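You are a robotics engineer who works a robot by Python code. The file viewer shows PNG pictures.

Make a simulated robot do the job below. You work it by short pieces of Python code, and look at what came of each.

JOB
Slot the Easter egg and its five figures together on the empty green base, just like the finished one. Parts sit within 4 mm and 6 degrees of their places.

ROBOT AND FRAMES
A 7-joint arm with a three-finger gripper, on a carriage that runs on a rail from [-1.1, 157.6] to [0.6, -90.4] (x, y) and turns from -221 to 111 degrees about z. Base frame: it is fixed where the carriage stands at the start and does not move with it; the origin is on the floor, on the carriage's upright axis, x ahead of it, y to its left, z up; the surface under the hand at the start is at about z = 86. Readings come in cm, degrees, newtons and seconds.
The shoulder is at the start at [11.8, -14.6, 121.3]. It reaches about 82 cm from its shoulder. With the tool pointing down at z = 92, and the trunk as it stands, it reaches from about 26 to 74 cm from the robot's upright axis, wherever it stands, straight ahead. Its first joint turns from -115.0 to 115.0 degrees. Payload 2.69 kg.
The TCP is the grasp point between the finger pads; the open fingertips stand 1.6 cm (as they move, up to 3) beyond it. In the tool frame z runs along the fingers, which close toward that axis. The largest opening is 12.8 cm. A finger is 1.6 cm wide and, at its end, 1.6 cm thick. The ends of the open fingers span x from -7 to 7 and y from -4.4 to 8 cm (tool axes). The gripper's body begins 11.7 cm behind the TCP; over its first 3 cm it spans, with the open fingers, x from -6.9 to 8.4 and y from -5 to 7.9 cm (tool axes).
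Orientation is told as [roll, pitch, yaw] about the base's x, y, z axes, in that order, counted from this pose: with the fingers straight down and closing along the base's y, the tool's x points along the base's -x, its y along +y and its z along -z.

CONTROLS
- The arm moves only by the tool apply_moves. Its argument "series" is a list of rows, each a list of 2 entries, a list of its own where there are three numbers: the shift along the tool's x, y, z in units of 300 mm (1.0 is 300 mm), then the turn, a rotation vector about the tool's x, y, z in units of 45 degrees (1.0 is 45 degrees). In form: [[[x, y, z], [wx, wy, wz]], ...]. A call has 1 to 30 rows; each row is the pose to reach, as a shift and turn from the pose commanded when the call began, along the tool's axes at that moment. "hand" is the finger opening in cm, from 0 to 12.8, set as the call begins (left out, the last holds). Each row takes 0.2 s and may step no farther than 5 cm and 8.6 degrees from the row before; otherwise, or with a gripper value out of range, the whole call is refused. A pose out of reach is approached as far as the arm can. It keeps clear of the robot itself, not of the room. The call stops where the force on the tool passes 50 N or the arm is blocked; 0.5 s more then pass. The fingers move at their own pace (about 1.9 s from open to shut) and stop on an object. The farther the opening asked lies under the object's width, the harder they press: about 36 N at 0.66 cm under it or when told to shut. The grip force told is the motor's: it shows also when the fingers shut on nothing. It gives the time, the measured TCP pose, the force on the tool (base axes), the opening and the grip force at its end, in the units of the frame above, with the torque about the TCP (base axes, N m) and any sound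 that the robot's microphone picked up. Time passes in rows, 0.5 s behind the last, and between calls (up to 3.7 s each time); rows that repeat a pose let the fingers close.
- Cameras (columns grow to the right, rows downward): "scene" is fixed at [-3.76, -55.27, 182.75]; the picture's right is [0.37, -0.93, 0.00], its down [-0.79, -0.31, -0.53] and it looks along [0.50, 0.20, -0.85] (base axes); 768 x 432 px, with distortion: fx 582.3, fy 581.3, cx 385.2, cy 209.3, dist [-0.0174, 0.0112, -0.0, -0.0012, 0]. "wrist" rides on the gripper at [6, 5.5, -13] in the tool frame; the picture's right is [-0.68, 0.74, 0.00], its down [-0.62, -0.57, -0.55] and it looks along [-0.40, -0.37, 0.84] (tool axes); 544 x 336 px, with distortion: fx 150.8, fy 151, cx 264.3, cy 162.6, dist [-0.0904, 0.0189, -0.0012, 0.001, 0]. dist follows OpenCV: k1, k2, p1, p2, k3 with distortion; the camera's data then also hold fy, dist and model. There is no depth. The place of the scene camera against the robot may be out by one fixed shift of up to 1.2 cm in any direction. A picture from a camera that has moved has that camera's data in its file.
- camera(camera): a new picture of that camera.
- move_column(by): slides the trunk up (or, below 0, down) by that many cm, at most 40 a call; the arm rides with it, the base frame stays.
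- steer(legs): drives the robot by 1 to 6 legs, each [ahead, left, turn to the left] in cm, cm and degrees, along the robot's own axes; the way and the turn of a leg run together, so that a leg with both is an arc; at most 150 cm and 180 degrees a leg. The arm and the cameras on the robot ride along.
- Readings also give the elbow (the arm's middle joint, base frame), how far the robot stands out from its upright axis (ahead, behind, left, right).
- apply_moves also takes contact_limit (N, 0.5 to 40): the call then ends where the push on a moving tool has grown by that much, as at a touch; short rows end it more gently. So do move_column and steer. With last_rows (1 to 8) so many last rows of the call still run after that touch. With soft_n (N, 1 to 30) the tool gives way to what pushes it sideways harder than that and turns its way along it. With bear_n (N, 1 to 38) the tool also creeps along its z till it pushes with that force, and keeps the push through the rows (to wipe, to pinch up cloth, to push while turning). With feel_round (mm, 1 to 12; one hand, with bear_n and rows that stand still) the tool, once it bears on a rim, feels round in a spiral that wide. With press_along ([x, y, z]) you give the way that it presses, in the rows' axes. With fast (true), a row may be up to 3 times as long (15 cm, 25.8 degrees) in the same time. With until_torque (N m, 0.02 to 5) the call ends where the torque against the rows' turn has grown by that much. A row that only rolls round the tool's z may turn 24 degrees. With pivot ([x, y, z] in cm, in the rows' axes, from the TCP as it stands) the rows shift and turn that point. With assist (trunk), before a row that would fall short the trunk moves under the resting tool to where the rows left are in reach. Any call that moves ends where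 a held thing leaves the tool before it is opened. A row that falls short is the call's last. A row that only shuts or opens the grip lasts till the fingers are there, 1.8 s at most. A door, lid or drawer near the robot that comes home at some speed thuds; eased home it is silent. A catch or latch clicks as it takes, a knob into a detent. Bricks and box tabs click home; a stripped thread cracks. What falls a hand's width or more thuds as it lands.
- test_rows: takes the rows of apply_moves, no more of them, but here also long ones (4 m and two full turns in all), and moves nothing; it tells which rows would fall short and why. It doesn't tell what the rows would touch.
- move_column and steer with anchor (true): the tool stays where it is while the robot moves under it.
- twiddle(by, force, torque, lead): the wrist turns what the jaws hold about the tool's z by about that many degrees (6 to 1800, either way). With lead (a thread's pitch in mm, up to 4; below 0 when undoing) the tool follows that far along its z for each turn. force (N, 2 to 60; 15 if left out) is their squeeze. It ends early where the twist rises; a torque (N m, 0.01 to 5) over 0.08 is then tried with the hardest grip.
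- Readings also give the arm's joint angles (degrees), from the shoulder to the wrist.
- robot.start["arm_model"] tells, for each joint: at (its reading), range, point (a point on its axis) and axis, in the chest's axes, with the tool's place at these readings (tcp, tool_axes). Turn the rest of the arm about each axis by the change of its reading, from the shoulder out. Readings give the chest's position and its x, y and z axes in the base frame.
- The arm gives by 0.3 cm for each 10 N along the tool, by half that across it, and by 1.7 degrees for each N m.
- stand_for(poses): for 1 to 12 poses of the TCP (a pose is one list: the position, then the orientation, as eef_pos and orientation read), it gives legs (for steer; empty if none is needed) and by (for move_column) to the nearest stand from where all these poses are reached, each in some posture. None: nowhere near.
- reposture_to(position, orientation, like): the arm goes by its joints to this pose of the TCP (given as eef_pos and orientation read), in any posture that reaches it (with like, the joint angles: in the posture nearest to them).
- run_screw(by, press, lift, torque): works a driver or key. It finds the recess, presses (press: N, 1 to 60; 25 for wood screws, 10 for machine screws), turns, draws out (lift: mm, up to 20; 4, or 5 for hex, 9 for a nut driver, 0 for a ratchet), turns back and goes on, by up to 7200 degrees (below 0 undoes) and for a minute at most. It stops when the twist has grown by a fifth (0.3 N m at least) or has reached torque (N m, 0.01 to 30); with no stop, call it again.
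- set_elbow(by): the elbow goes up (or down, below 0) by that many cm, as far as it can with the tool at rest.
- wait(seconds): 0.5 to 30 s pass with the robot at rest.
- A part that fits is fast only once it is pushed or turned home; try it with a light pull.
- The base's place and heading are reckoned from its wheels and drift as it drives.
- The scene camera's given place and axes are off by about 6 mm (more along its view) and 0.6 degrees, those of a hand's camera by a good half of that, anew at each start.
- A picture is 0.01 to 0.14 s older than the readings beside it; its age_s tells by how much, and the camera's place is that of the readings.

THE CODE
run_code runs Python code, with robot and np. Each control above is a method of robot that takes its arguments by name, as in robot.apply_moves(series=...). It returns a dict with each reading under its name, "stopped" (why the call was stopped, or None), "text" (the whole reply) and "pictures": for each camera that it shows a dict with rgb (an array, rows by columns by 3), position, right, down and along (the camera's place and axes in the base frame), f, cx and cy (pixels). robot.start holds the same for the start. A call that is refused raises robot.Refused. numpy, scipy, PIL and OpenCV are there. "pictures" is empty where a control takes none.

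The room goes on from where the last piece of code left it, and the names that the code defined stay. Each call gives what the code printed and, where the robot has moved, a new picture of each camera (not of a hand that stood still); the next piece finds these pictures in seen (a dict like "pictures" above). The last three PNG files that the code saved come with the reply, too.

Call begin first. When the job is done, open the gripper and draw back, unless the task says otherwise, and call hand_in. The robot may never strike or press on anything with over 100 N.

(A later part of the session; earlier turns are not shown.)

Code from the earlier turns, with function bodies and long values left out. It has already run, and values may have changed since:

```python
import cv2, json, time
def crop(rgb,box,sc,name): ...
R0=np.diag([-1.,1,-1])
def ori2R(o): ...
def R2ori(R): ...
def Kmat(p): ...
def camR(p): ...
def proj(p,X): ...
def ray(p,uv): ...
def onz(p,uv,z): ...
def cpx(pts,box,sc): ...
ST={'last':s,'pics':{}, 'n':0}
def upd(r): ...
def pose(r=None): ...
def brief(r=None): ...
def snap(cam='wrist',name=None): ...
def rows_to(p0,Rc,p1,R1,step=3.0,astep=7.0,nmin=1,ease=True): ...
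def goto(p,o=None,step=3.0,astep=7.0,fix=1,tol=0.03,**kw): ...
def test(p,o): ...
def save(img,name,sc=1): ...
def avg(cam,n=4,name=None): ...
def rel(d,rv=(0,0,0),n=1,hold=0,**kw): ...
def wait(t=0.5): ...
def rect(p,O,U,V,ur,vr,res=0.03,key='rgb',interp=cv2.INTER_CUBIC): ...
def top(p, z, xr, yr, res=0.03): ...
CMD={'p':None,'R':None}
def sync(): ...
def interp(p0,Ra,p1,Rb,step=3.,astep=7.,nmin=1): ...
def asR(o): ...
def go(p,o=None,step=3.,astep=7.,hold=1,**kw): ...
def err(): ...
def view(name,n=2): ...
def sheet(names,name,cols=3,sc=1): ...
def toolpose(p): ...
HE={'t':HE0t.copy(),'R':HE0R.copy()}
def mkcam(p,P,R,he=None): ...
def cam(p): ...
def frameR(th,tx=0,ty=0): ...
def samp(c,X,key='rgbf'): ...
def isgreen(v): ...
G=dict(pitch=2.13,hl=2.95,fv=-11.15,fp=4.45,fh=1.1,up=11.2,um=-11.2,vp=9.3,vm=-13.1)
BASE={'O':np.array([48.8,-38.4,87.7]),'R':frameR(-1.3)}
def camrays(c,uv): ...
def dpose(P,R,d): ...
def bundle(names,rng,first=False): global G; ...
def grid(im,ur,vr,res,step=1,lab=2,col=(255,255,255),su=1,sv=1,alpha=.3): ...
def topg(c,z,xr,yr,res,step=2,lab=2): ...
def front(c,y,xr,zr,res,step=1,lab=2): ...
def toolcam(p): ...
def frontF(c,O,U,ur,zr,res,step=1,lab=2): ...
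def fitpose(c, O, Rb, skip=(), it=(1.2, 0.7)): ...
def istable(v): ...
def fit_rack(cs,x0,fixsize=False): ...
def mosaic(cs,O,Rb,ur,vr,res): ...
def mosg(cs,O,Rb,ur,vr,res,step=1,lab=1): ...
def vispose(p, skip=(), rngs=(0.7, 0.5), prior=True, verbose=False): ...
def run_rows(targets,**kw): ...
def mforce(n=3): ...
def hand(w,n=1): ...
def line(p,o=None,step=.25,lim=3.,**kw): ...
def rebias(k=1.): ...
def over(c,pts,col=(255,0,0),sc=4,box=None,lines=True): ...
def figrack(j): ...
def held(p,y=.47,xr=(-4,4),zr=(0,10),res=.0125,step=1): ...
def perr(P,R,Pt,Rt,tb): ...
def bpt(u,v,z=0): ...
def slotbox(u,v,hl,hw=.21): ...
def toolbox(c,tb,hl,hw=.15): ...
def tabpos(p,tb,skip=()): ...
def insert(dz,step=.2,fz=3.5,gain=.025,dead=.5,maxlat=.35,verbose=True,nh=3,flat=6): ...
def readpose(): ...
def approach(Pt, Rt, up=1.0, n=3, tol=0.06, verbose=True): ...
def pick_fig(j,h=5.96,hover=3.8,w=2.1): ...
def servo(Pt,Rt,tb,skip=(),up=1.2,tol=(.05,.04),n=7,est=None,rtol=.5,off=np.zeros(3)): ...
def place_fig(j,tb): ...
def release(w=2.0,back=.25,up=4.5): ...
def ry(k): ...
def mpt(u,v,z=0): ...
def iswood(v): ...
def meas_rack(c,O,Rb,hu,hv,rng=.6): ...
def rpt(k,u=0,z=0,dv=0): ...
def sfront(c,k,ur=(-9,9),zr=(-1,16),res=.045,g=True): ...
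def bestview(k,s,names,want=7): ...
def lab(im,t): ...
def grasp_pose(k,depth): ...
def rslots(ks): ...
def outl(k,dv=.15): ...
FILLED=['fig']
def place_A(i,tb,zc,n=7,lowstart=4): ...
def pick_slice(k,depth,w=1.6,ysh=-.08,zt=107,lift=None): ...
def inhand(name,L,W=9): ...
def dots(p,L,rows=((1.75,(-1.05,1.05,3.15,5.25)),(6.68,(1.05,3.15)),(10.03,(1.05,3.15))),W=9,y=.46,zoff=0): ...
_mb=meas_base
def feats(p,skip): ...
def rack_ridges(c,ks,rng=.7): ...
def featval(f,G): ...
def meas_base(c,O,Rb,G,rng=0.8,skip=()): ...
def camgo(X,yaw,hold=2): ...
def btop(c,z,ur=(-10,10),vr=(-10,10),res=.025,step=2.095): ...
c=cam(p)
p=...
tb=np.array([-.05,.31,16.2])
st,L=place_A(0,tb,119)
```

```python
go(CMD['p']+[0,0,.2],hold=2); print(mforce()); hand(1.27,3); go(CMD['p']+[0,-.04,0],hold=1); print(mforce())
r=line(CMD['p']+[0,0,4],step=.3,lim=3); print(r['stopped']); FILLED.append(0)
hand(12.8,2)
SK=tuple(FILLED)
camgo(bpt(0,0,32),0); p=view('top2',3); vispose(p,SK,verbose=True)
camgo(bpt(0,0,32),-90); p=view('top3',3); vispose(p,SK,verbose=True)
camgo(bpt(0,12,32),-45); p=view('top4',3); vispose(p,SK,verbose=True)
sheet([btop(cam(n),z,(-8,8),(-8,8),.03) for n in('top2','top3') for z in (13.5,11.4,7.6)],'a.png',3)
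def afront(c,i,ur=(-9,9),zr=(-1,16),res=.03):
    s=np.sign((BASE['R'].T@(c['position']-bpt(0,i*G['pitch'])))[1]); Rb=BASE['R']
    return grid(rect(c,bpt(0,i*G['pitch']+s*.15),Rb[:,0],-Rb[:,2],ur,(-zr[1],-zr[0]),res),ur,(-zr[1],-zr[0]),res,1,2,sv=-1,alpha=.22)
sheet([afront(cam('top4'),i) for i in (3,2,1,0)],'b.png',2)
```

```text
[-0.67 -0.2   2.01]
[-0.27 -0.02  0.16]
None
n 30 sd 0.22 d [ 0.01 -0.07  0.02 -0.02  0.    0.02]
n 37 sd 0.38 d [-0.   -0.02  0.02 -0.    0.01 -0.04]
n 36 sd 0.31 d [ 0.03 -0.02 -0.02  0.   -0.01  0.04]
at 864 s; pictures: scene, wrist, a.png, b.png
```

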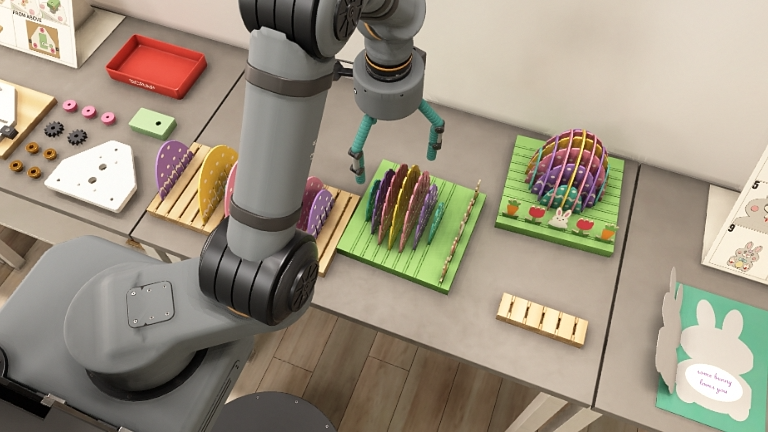

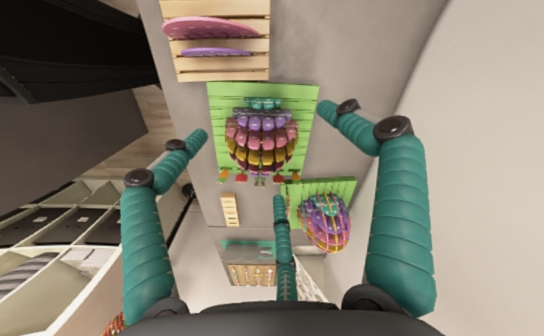

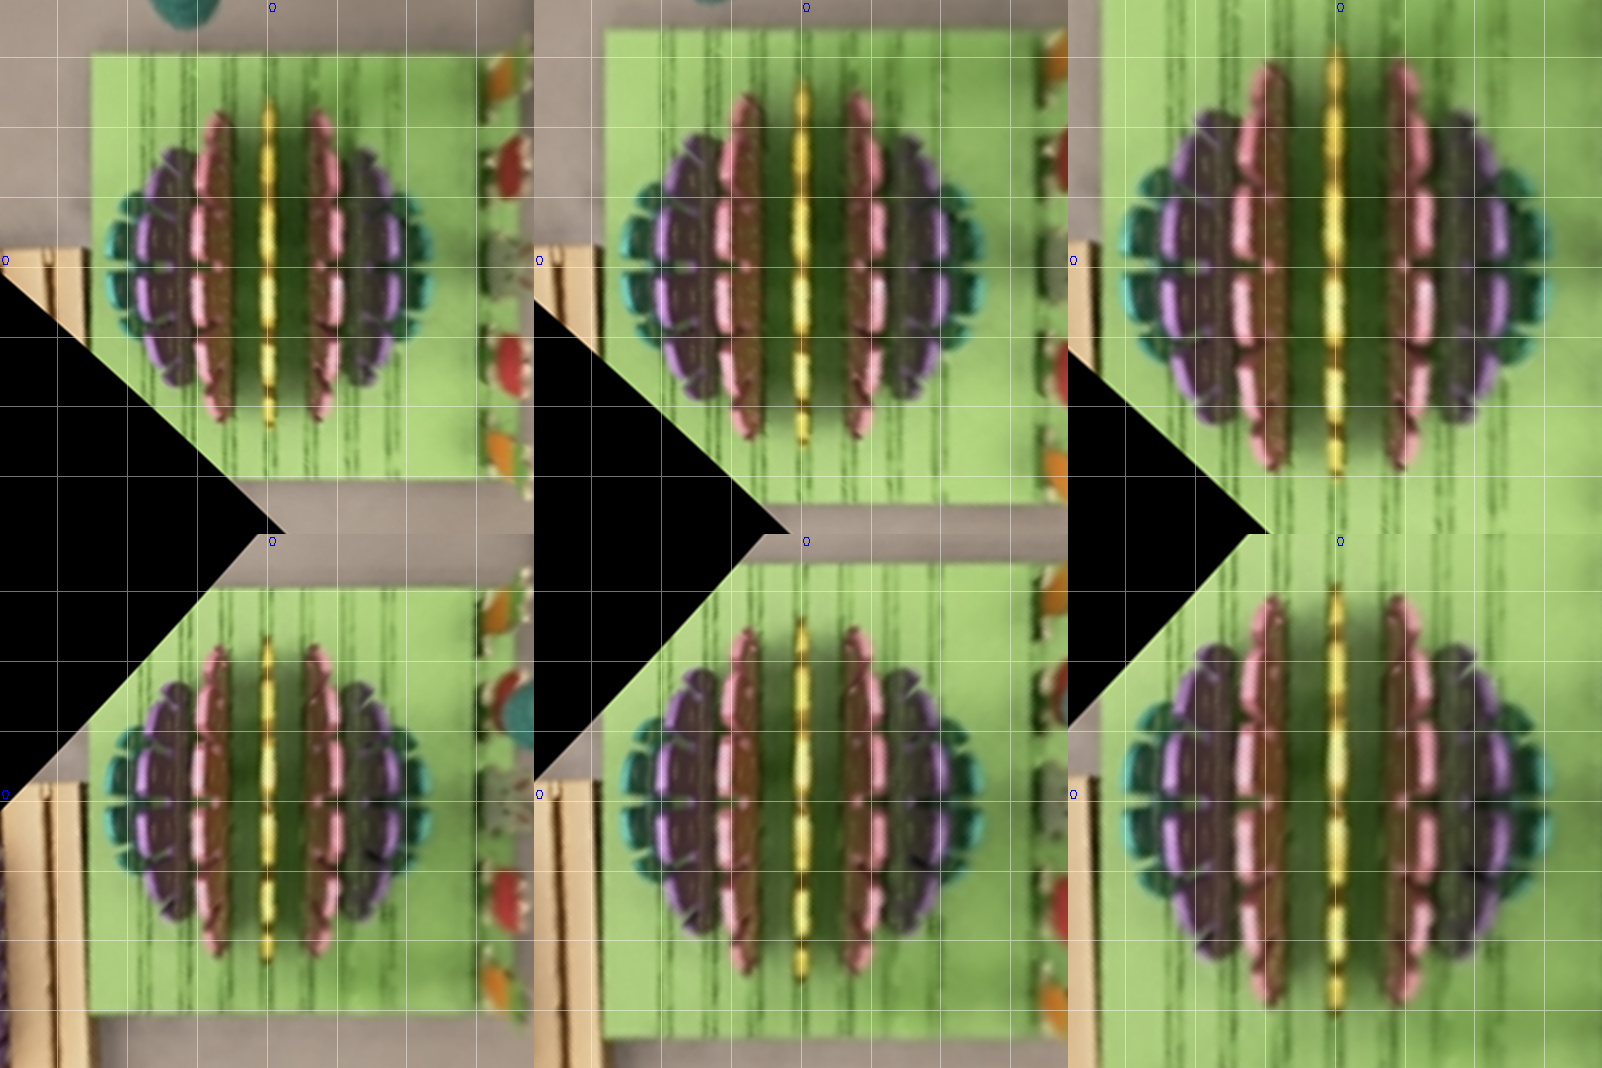

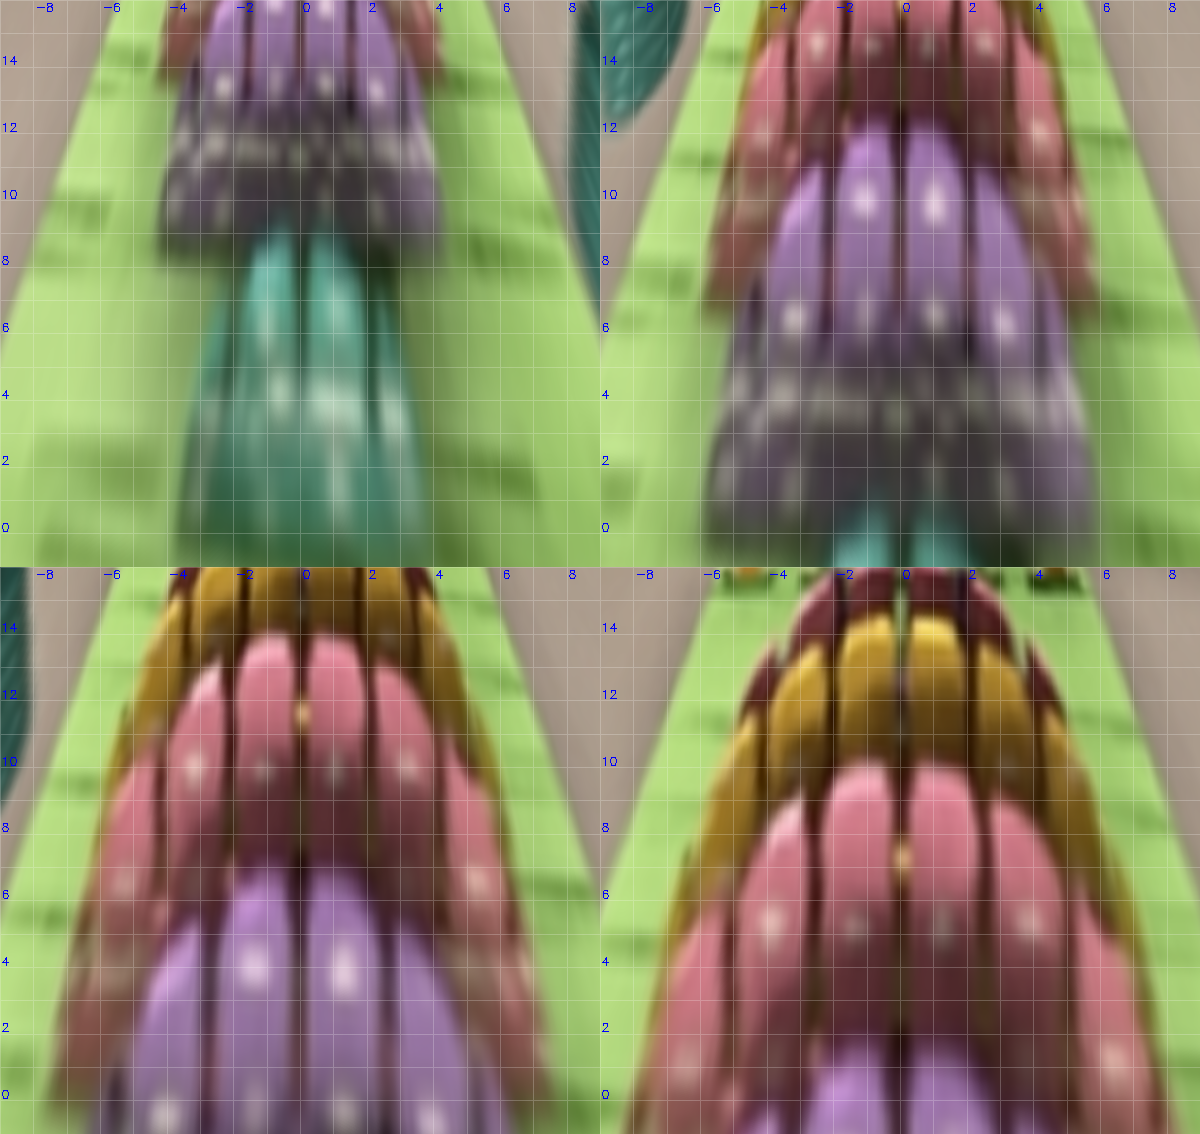

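```python
_mb=_mb  # raw edge finder
def _mb2(c,O,Rb,G,rng=0.8,skip=()):
    m=_mb(c,O,Rb,G,rng,skip); C=Rb.T@(c['position']-O); out=[]
    for f,ax,uv in m:
        if f[0] in('up','um','vp','vm'):
            sg=1 if f[0][1]=='p' else -1; wd=(sg*(C[ax]-G[f[0]]))*2/(C[2]+2)
            if wd>.16: continue
            if wd>0: f=('val',G[f[0]]+sg*wd*.45)
        out.append((f,ax,uv))
    return out
L=pick_slice(5,1.95); print(L)
if L is not None:
    Lb=L+[0,0,1.5]
    go([56,-24,CMD['p'][2]],hold=0); go([60,-36,CMD['p'][2]],BASE['R']@ori2R([0,0,-90]),hold=2); p=inhand('h8',Lb,6); dots(p,Lb,rows=((1.75,(1.05,3.15)),(6.68,(1.05,))))
```

```text
appr [-0.06 -0.05 -0.07] [ 0.15  0.05 -0.03]
 at grasp [-0.03 -0.01 -0.03] [ 0.46  0.15 -0.08]
t 877.3 pos [40.94, -14.33, 95.2] ori [0.3, 0.1, 0.4] F [0.2, -1.2, 0.6] M [-0.02, 0.0, -0.02] w 0.89 gf 24.9 stop None
F [-0.03 -0.52  0.09]
slot in tool [-0.07  0.29  7.23 -0.12  0.29  7.19]
 lift [41.07, -14.25, 95.79] [ 0.31 -0.42  0.1 ] None
 lift [41.14, -14.25, 96.32] [ 0.44 -0.64  0.18] None
 lift [41.13, -14.23, 97.32] [ 0.06  0.19 -0.19] None
t 890.4 pos [41.01, -14.23, 112.33] ori [0.3, 0.1, 0.3] F [-0.8, -1.1, 1.2] M [0.02, -0.01, -0.01] w 0.89 gf 25.5 stop None
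[-0.1   0.29  7.21]
[[ 1.75  1.05 -0.07  0.07 36.47  0.  ]
 [ 1.75  3.15 -0.13 -0.02 26.64  0.  ]
 [ 6.68  1.05  0.66 -0.5  47.59  1.  ]]
at 896 s; pictures: scene, wrist, a.png
```

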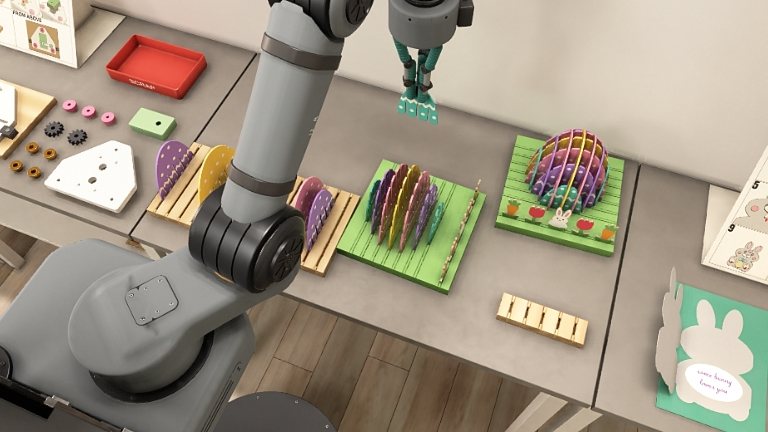

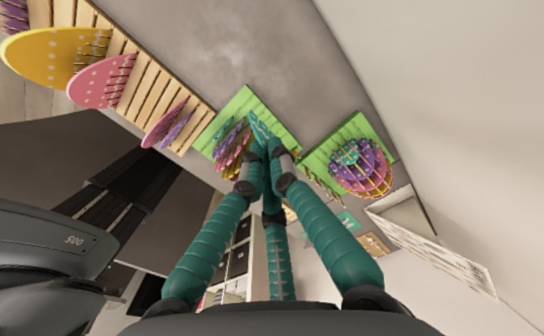

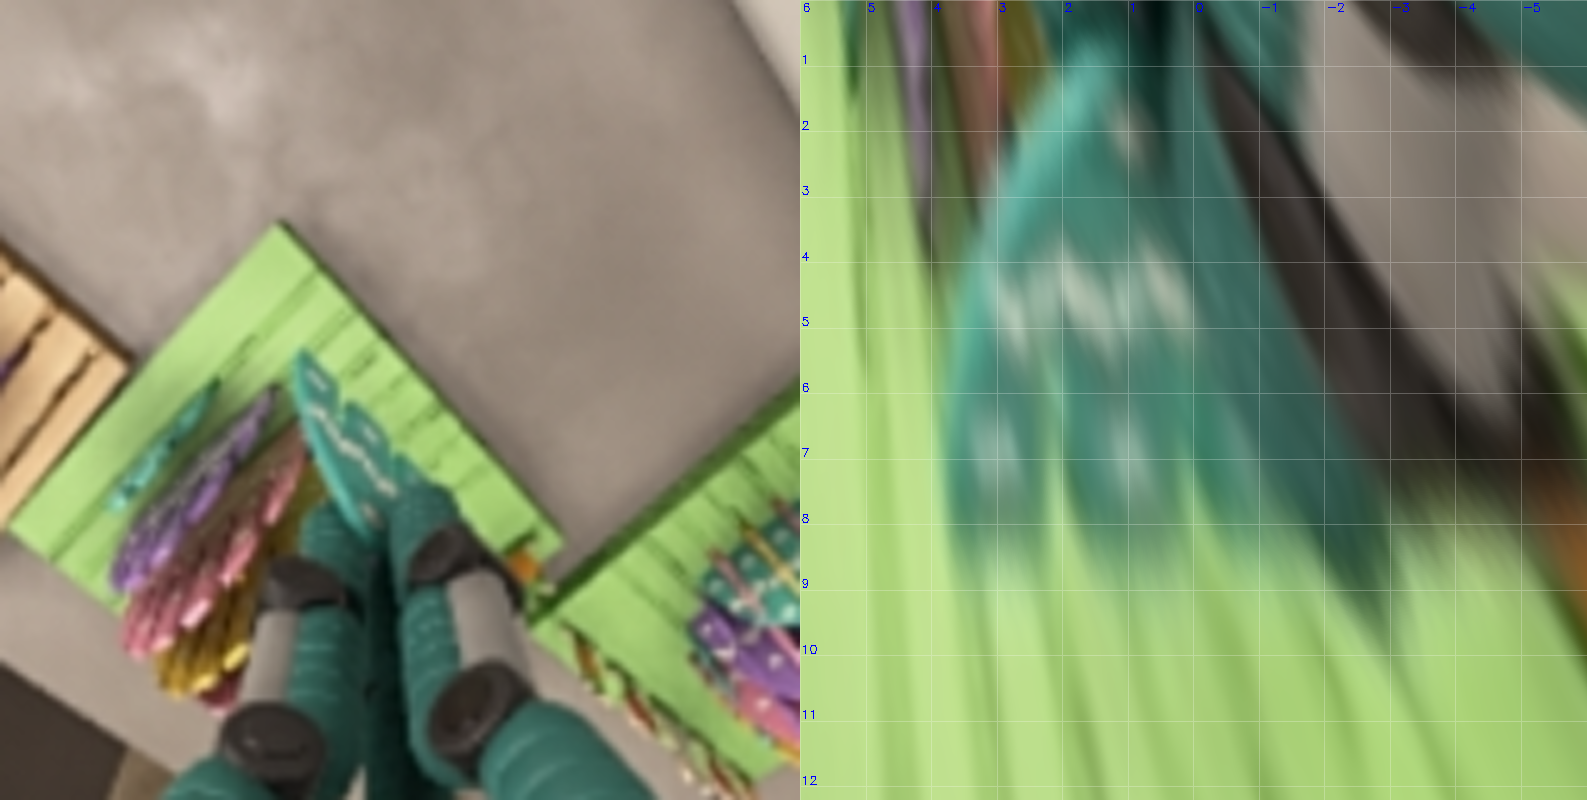

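```python
def RB(j): return BASE['R']@ori2R([0,0,-90 if j>=0 else 90])
HB={0:14.0,1:13.4,2:11.5,3:7.7}
def hover_B(j,tb,zh,R=None,n=7):
    Rt=RB(j) if R is None else R; Pt=bpt(j*G['pitch'],0,zh)-Rt@tb
    go([Pt[0],Pt[1],max(CMD['p'][2],Pt[2]+1.5)],Rt,hold=0)
    line(Pt+[0,0,1.3],step=.5,lim=3)
    p,e=servo(Pt,Rt,tb,skip=SK,n=n); print(feats(p,SK)); return p
def Bline(c,tb,W):
    P,R=c['tool']; return np.array([P+R@(tb+np.array([a,.15,0])) for a in np.linspace(-W,W,9)])
def Aslots(j):
    out=[]
    for i in range(-3,4):
        r=np.hypot(i,j)*2.1
        if r<7.2:
            h=14*np.sqrt(1-(r/7.55)**2); out.append(np.array([bpt(j*G['pitch'],i*G['pitch']+.15,z) for z in (h/2,h)]))
    return out
tb=np.array([-.08,.31,8.71])
p=hover_B(3,tb,9.2); p=view('hb1',3); vispose(p,SK); c=cam(p)
save(np.hstack([over(c,[],sc=8,box=(200,80,300,190)),over(c,Aslots(3)+[Bline(c,tb,3.9)],sc=8,box=(200,80,300,190))]),'a.png')
```

```text
servo 0 tool-axes err [ 0.03 -0.09 -0.01] [-0.1   0.07  0.02]
 servo 1 tool-axes err [ 0.06  0.09 -0.  ] [-0.07  0.03  0.06]
 servo 2 tool-axes err [-0.05  0.02  0.04] [-0.12  0.08  0.03]
 servo 3 tool-axes err [ 0.01 -0.06  0.09] [-0.11  0.06  0.  ]
 servo 4 tool-axes err [ 0.07  0.08 -0.02] [-0.13  0.09  0.06]
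 servo 5 tool-axes err [ 0.01 -0.06 -0.01] [-0.08  0.03  0.06]
 servo 6 tool-axes err [-0.01 -0.03 -0.03] [-0.03  0.07  0.03]
Counter({'val': 26, 'vp': 7, 'um': 4, 'vm': 2})
at 911 s; pictures: scene, wrist, a.png
```

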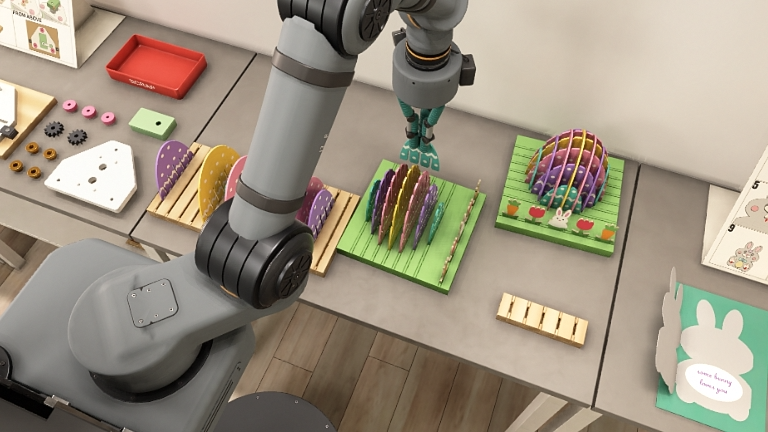

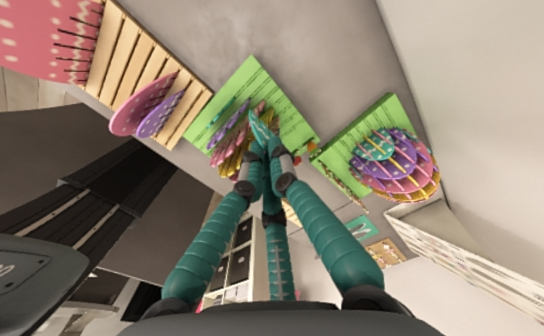

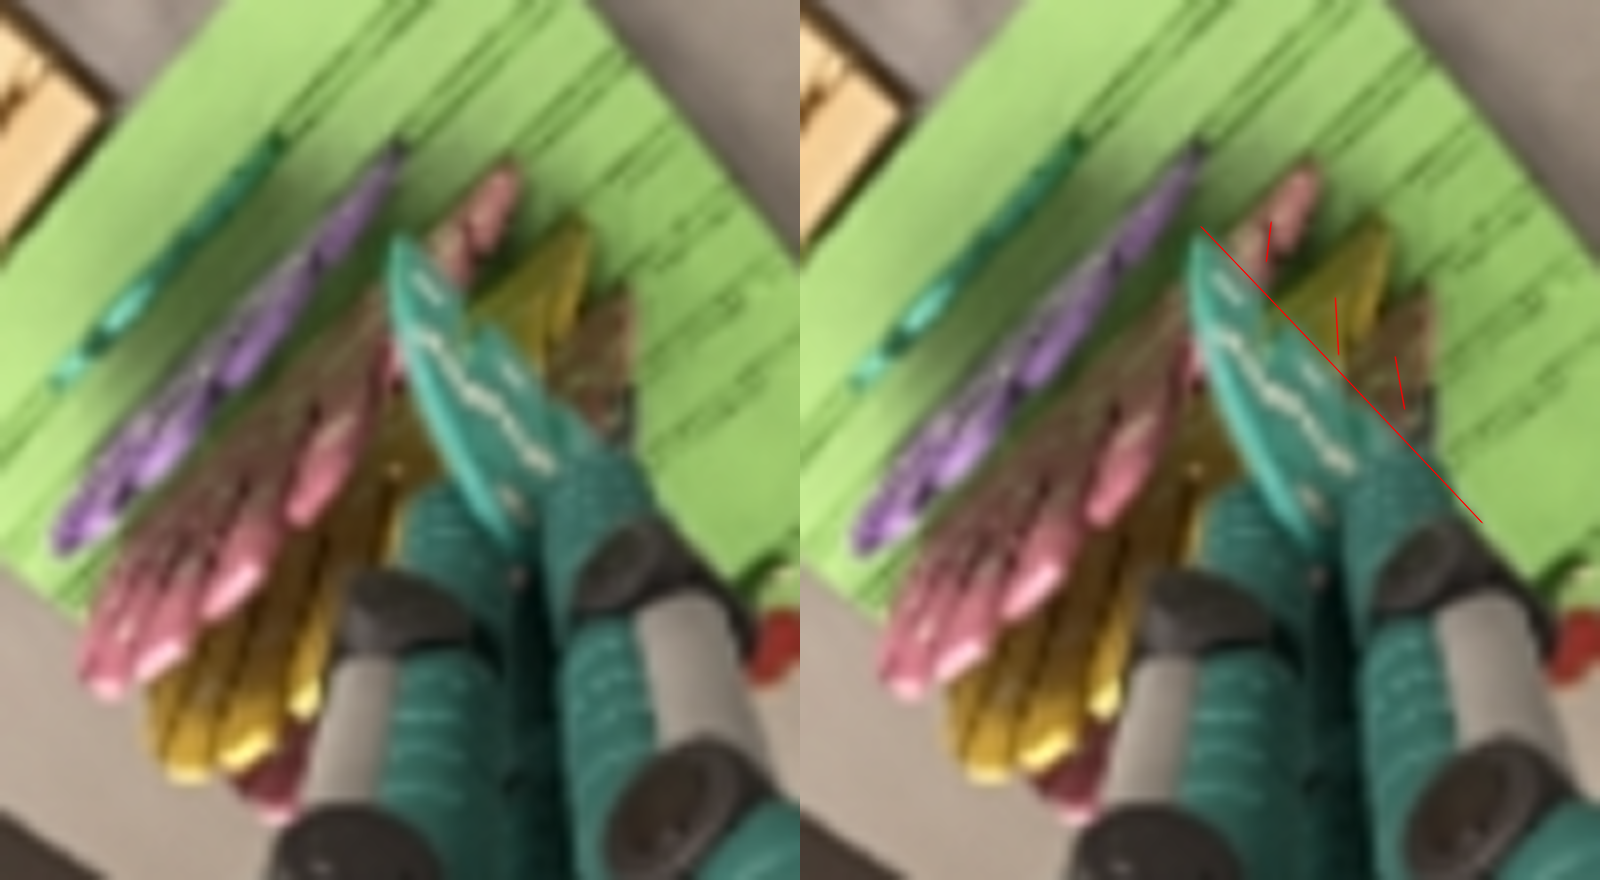

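```python
def Bpos(tb,j):
    p=snap(); (P,R),d,n=vispose(p,SK); return BASE['R'].T@(P+R@tb-BASE['O'])-[j*G['pitch'],0,0]
def down_to(tb,j,s,step=.4,fz=2.5):
    z=Bpos(tb,j)[2]; st,F=insert(z-s,step=step,fz=fz,dead=.45,gain=.03,nh=2); L=Bpos(tb,j); print(st,'at',L); return st,L
st,L=down_to(tb,3,4.6,step=.6)
if st=='end': st,L=down_to(tb,3,2.5,step=.25)
p=view('hb2',2); c=cam(p); q=snap('scene')
save(np.hstack([over(c,[],sc=8,box=(200,80,300,190)),cv2.resize(q['rgb'][110:260,350:486],None,fx=5.867,fy=5.867,interpolation=cv2.INTER_CUBIC)[:880]]),'a.png')
```

```text
cmd [ 0.   0.  -0.6] z 105.26 F [ 0.25 -0.3  -0.31] M [0.0, 0.01, 0.0]
  cmd [ 0.   0.  -1.2] z 104.72 F [ 0.48 -0.54 -0.13] M [0.04, 0.01, 0.0]
  cmd [ 0.01 -0.02 -1.8 ] z 104.2 F [0.14 0.33 0.02] M [-0.02, -0.03, 0.03]
  cmd [ 0.01 -0.02 -2.4 ] z 103.51 F [ 0.07 -0.15 -0.09] M [0.0, 0.02, 0.03]
  cmd [ 0.01 -0.02 -3.  ] z 102.94 F [ 0.23  0.04 -0.5 ] M [-0.02, -0.02, -0.01]
  cmd [ 0.01 -0.02 -3.6 ] z 102.31 F [ 0.32 -0.34 -0.07] M [0.02, 0.0, 0.0]
  cmd [ 0.01 -0.02 -4.2 ] z 101.68 F [ 0.22  0.15 -0.23] M [-0.01, -0.02, 0.02]
  cmd [ 0.01 -0.02 -4.63] z 101.29 F [-0.13 -0.15 -0.09] M [0.01, 0.02, -0.02]
end at [0.01 0.08 4.56]
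  cmd [ 0.    0.   -0.25] z 100.98 F [ 0.03 -0.05 -0.26] M [0.01, -0.01, -0.01]
  cmd [ 0.   0.  -0.5] z 100.85 F [ 0.02 -0.11 -0.44] M [-0.02, 0.01, 0.0]
  cmd [ 0.    0.   -0.75] z 100.73 F [-0.02  0.09 -0.22] M [0.0, 0.01, 0.0]
  cmd [ 0.  0. -1.] z 100.41 F [ 0.23 -0.24 -0.2 ] M [0.02, 0.03, 0.0]
  cmd [ 0.    0.   -1.25] z 100.18 F [ 0.35  0.1  -0.17] M [0.02, 0.03, -0.03]
  cmd [ 0.   0.  -1.5] z 99.99 F [ 0.2  -0.07 -0.35] M [0.0, 0.0, 0.03]
  cmd [ 0.    0.   -1.75] z 99.58 F [ 0.43 -0.05  0.08] M [-0.05, 0.0, -0.02]
  cmd [ 0.  0. -2.] z 99.29 F [-0.26 -0.05  0.11] M [0.0, 0.03, 0.0]
  cmd [ 0.    0.   -2.06] z 99.31 F [-0.04  0.1   0.09] M [-0.02, -0.02, 0.02]
end at [ 0.07 -0.01  2.61]
at 924 s; pictures: scene, wrist, a.png
```

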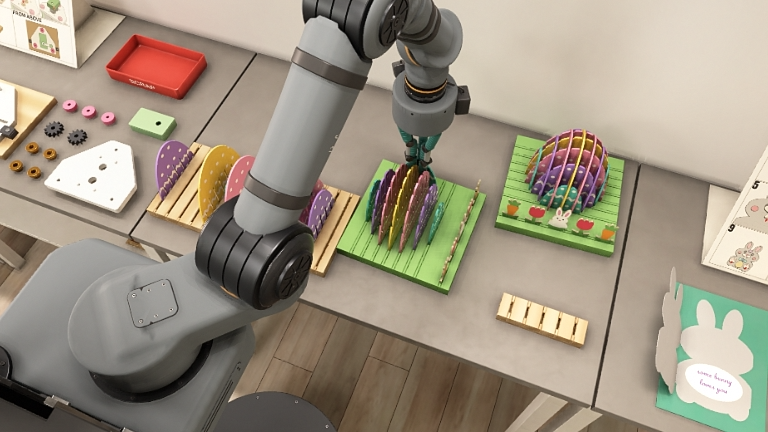

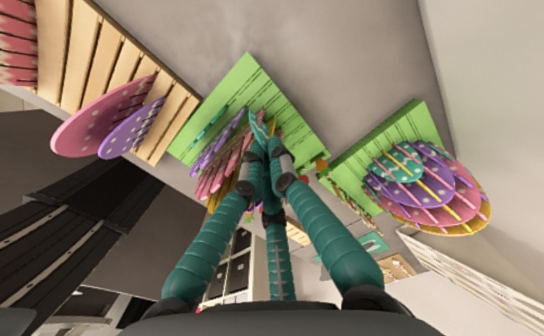

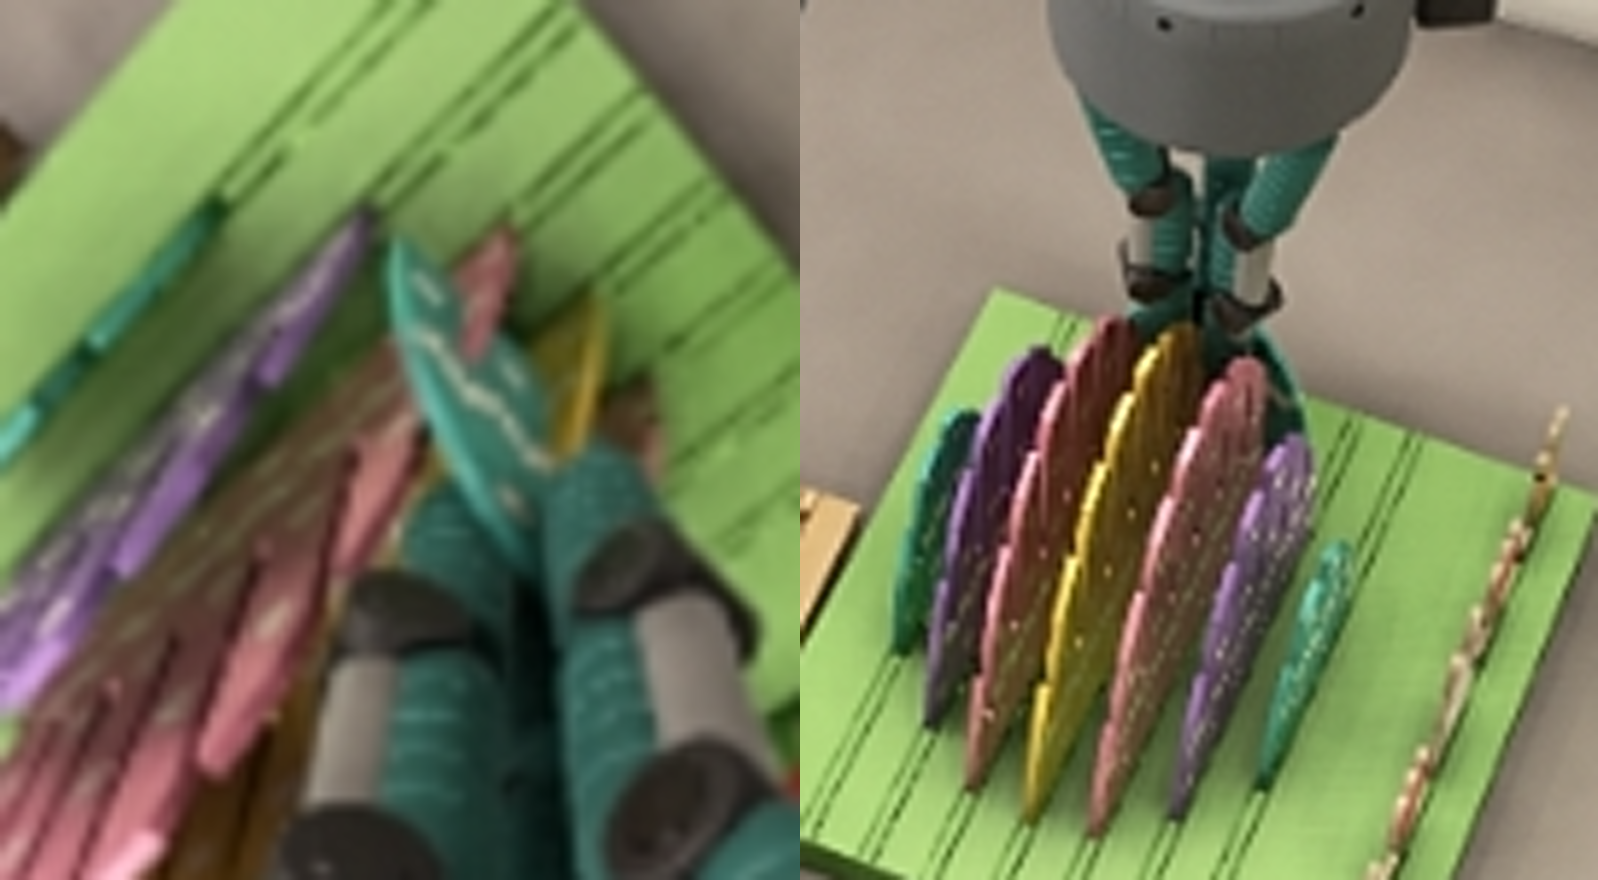

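```python
st,F=insert(.5,step=.17,fz=1.2,dead=.45,gain=.03,nh=3); print(st,Bpos(tb,3))
if st!='end': go(CMD['p']+[0,0,.3],hold=2)
p0=snap(); r=hand(1.22,4); print(mforce()); brief(); p1=view('hb3',2)
save(np.hstack([over(cam(q),[],sc=8,box=(200,80,300,190)) for q in(p0,p1)]),'a.png')
```

```text
cmd [ 0.    0.   -0.17] z 99.24 F [ 0.19 -0.21  0.4 ] M [-0.04, 0.04, -0.01]
  cmd [ 0.    0.   -0.34] z 98.98 F [ 0.23 -0.07  0.16] M [0.05, 0.0, -0.02]
  cmd [ 0.   0.  -0.5] z 98.76 F [ 0.13 -0.02 -0.13] M [-0.01, -0.02, 0.02]
end [ 0.03 -0.02  2.03]
[-0.22 -0.19  0.29]
t 929.5 pos [54.85, -38.55, 98.75] ori [0.0, 0.2, -91.7] F [0.2, -0.2, 0.2] M [-0.02, -0.02, 0.04] w 1.24 gf 0.1 stop None
at 930 s; pictures: scene, wrist, a.png
```

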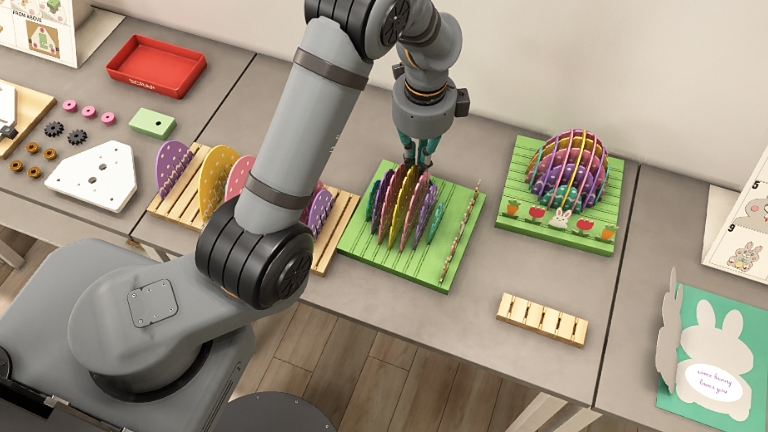

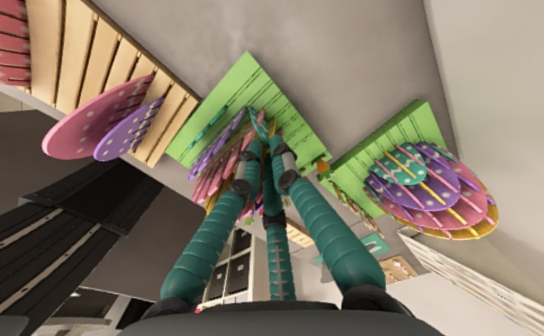

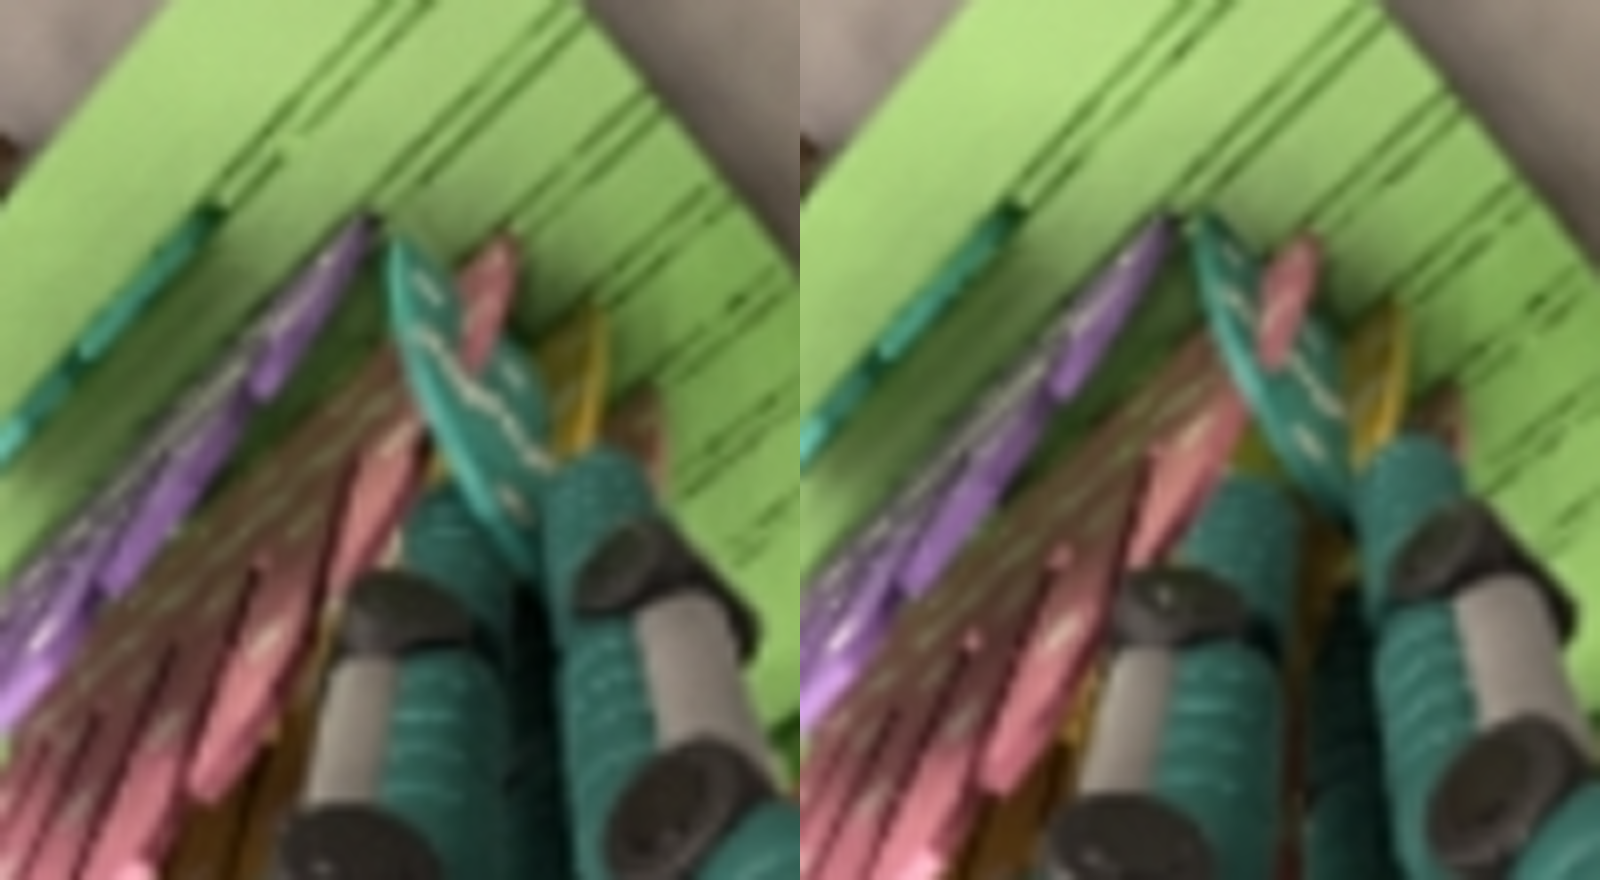

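```python
r=line(CMD['p']+[0,0,4],step=.3,lim=2.5); print(r['stopped']); go(CMD['p']+[0,0,4],hold=0)
def bfront(c,j,ur=(-9,9),zr=(-1,16),res=.03):
    s=np.sign((BASE['R'].T@(c['position']-bpt(j*G['pitch'],0)))[0]); Rb=BASE['R']
    return grid(rect(c,bpt(j*G['pitch']+s*.15,0),Rb[:,1],-Rb[:,2],ur,(-zr[1],-zr[0]),res),ur,(-zr[1],-zr[0]),res,1,2,sv=-1,alpha=.22)
def sidecheck(j,name,sg=None):
    sg=sg or (1 if j>=0 else -1)
    go([CMD['p'][0],CMD['p'][1],max(CMD['p'][2],107)],hold=0)
    R=BASE['R']@ori2R([0,0,-90 if sg>0 else 60]); X=bpt(sg*19,sg*2.5,32)
    go(X-R@HE['t'],R,hold=2); p=view(name,3); vispose(p,SK,verbose=True); return p
p=sidecheck(3,'sc1')
save(np.hstack([over(cam(p),[],sc=5,box=(170,60,330,220)),bfront(cam(p),3,(-6,6),(-1,11),.015)]),'a.png')
```

```text
None
n 27 sd 0.26 d [-0.03  0.02  0.02  0.    0.    0.07]
at 935 s; pictures: scene, wrist, a.png
```

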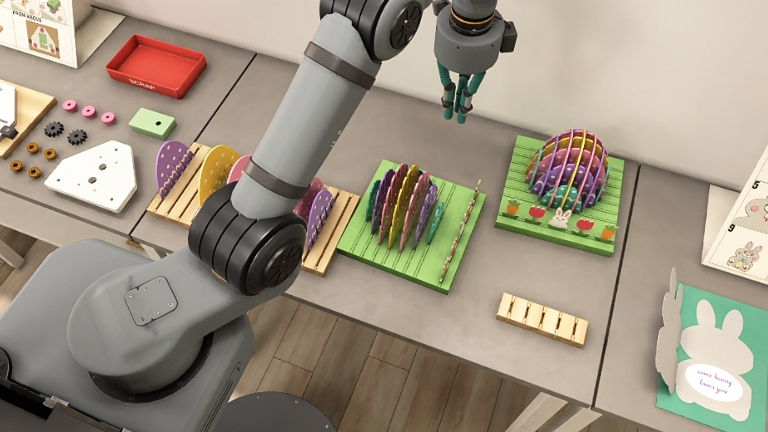

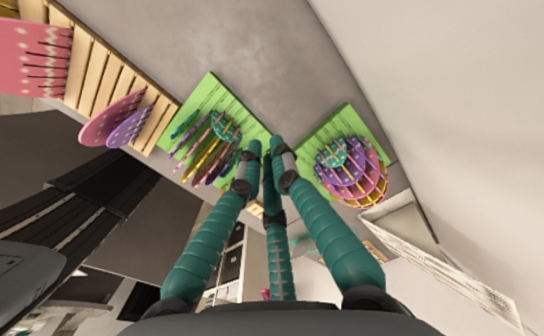

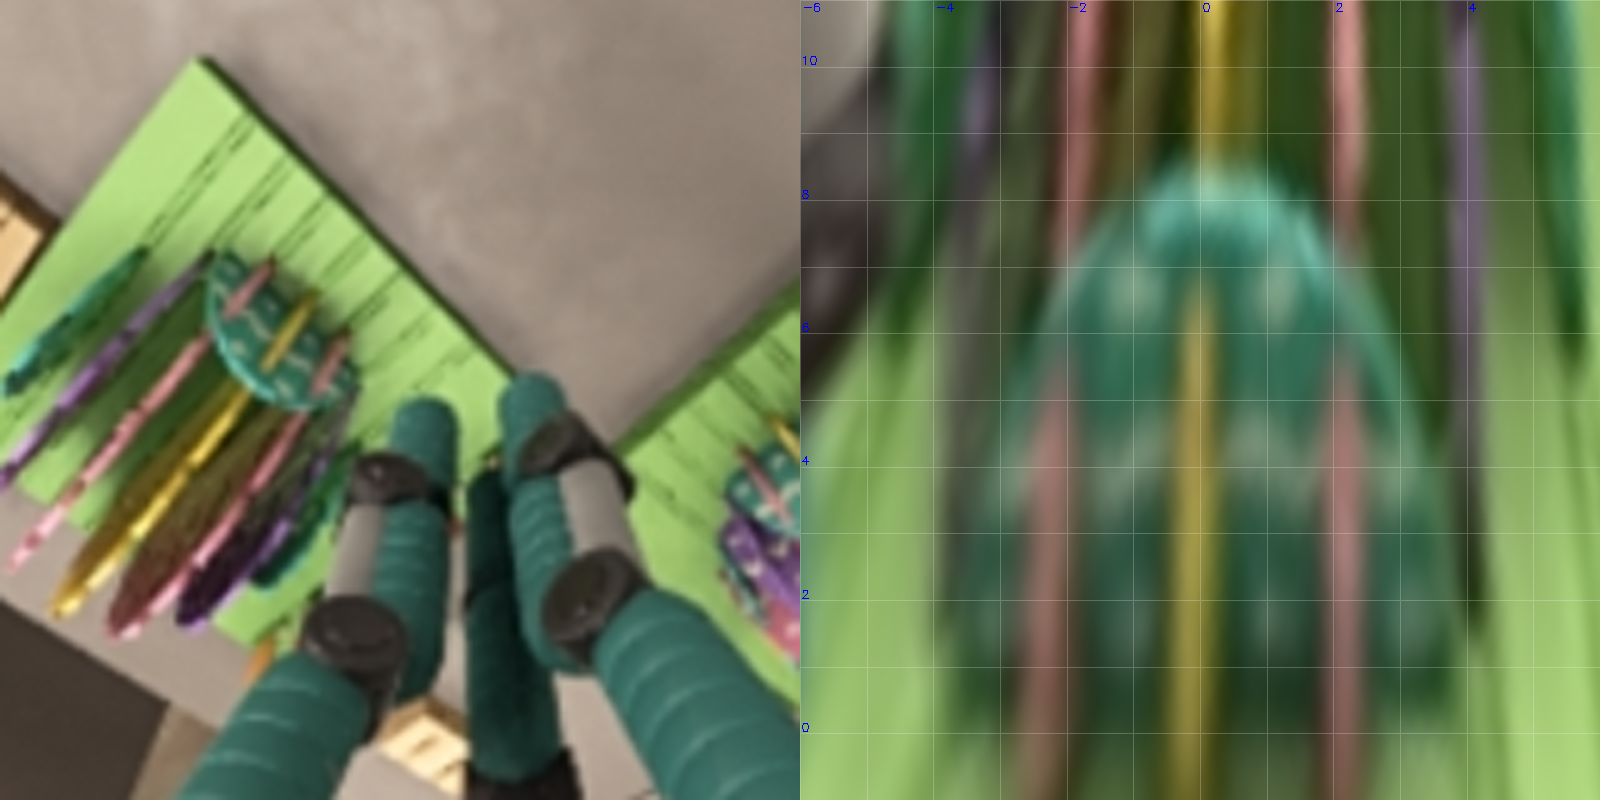

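```python
go([58,-30,110],[0,0,-45],hold=0)
L=pick_slice(13,2.2,zt=108); print(L, ST['last']['joint angles'])
if L is not None:
    Lb=L+[0,0,1.5]
    go([54,-20,CMD['p'][2]+1],hold=0); go([58,-36,CMD['p'][2]],RB(2),hold=2); p=inhand('h9',Lb,7); dots(p,Lb,rows=((1.75,(-1.05,1.05,3.15,5.25)),(6.68,(1.05,3.15)),(10.03,(1.05,))))
```

```text
appr [ 0.04  0.16 -0.06] [-0.16 -0.06  0.27]
 appr [-0.08 -0.08 -0.01] [-0.1  -0.12  0.28]
 appr [-0.08 -0.12  0.11] [-0.11 -0.12  0.28]
 appr [ 0.07 -0.02  0.01] [-0.12 -0.14  0.26]
 at grasp [ 0.03  0.02 -0.02] [ 0.32 -0.11 -0.06]
t 954.8 pos [40.91, 6.49, 98.82] ori [0.2, -0.1, 0.5] F [0.9, 0.5, 0.0] M [0.08, -0.02, -0.03] w 0.93 gf 20.3 stop None
F [-0.28  0.45 -0.15]
slot in tool [-0.01  0.34 10.81 -0.01  0.3  10.79]
 lift [41.06, 6.54, 99.44] [0.1  1.21 0.1 ] None
 lift [40.96, 6.43, 100.01] [ 0.19 -0.44 -0.39] None
 lift [40.92, 6.61, 100.76] [ 0.02  0.09 -0.34] None
t 967.3 pos [40.82, 6.51, 115.86] ori [0.2, -0.2, 0.5] F [-1.2, 0.4, 0.6] M [-0.03, 0.0, -0.01] w 0.87 gf 20.1 stop None
[-0.01  0.32 10.8 ] [6.5, -62.7, 17.2, 99.6, -20.8, 74.3, 34.9]
[[ 1.75 -1.05  0.04 -0.24 22.35  0.  ]
 [ 1.75  1.05  0.04  0.04 52.65  0.  ]
 [ 1.75  3.15  0.05  0.11 26.75  1.  ]
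 [ 1.75  5.25  0.06 -0.08 33.02  0.  ]
 [ 6.68  1.05 -0.05  0.   51.38  0.  ]
 [ 6.68  3.15 -0.01  0.03 51.91  0.  ]
 [10.03  1.05  0.04  0.05 49.41  0.  ]]
at 973 s; pictures: scene, wrist, a.png
```

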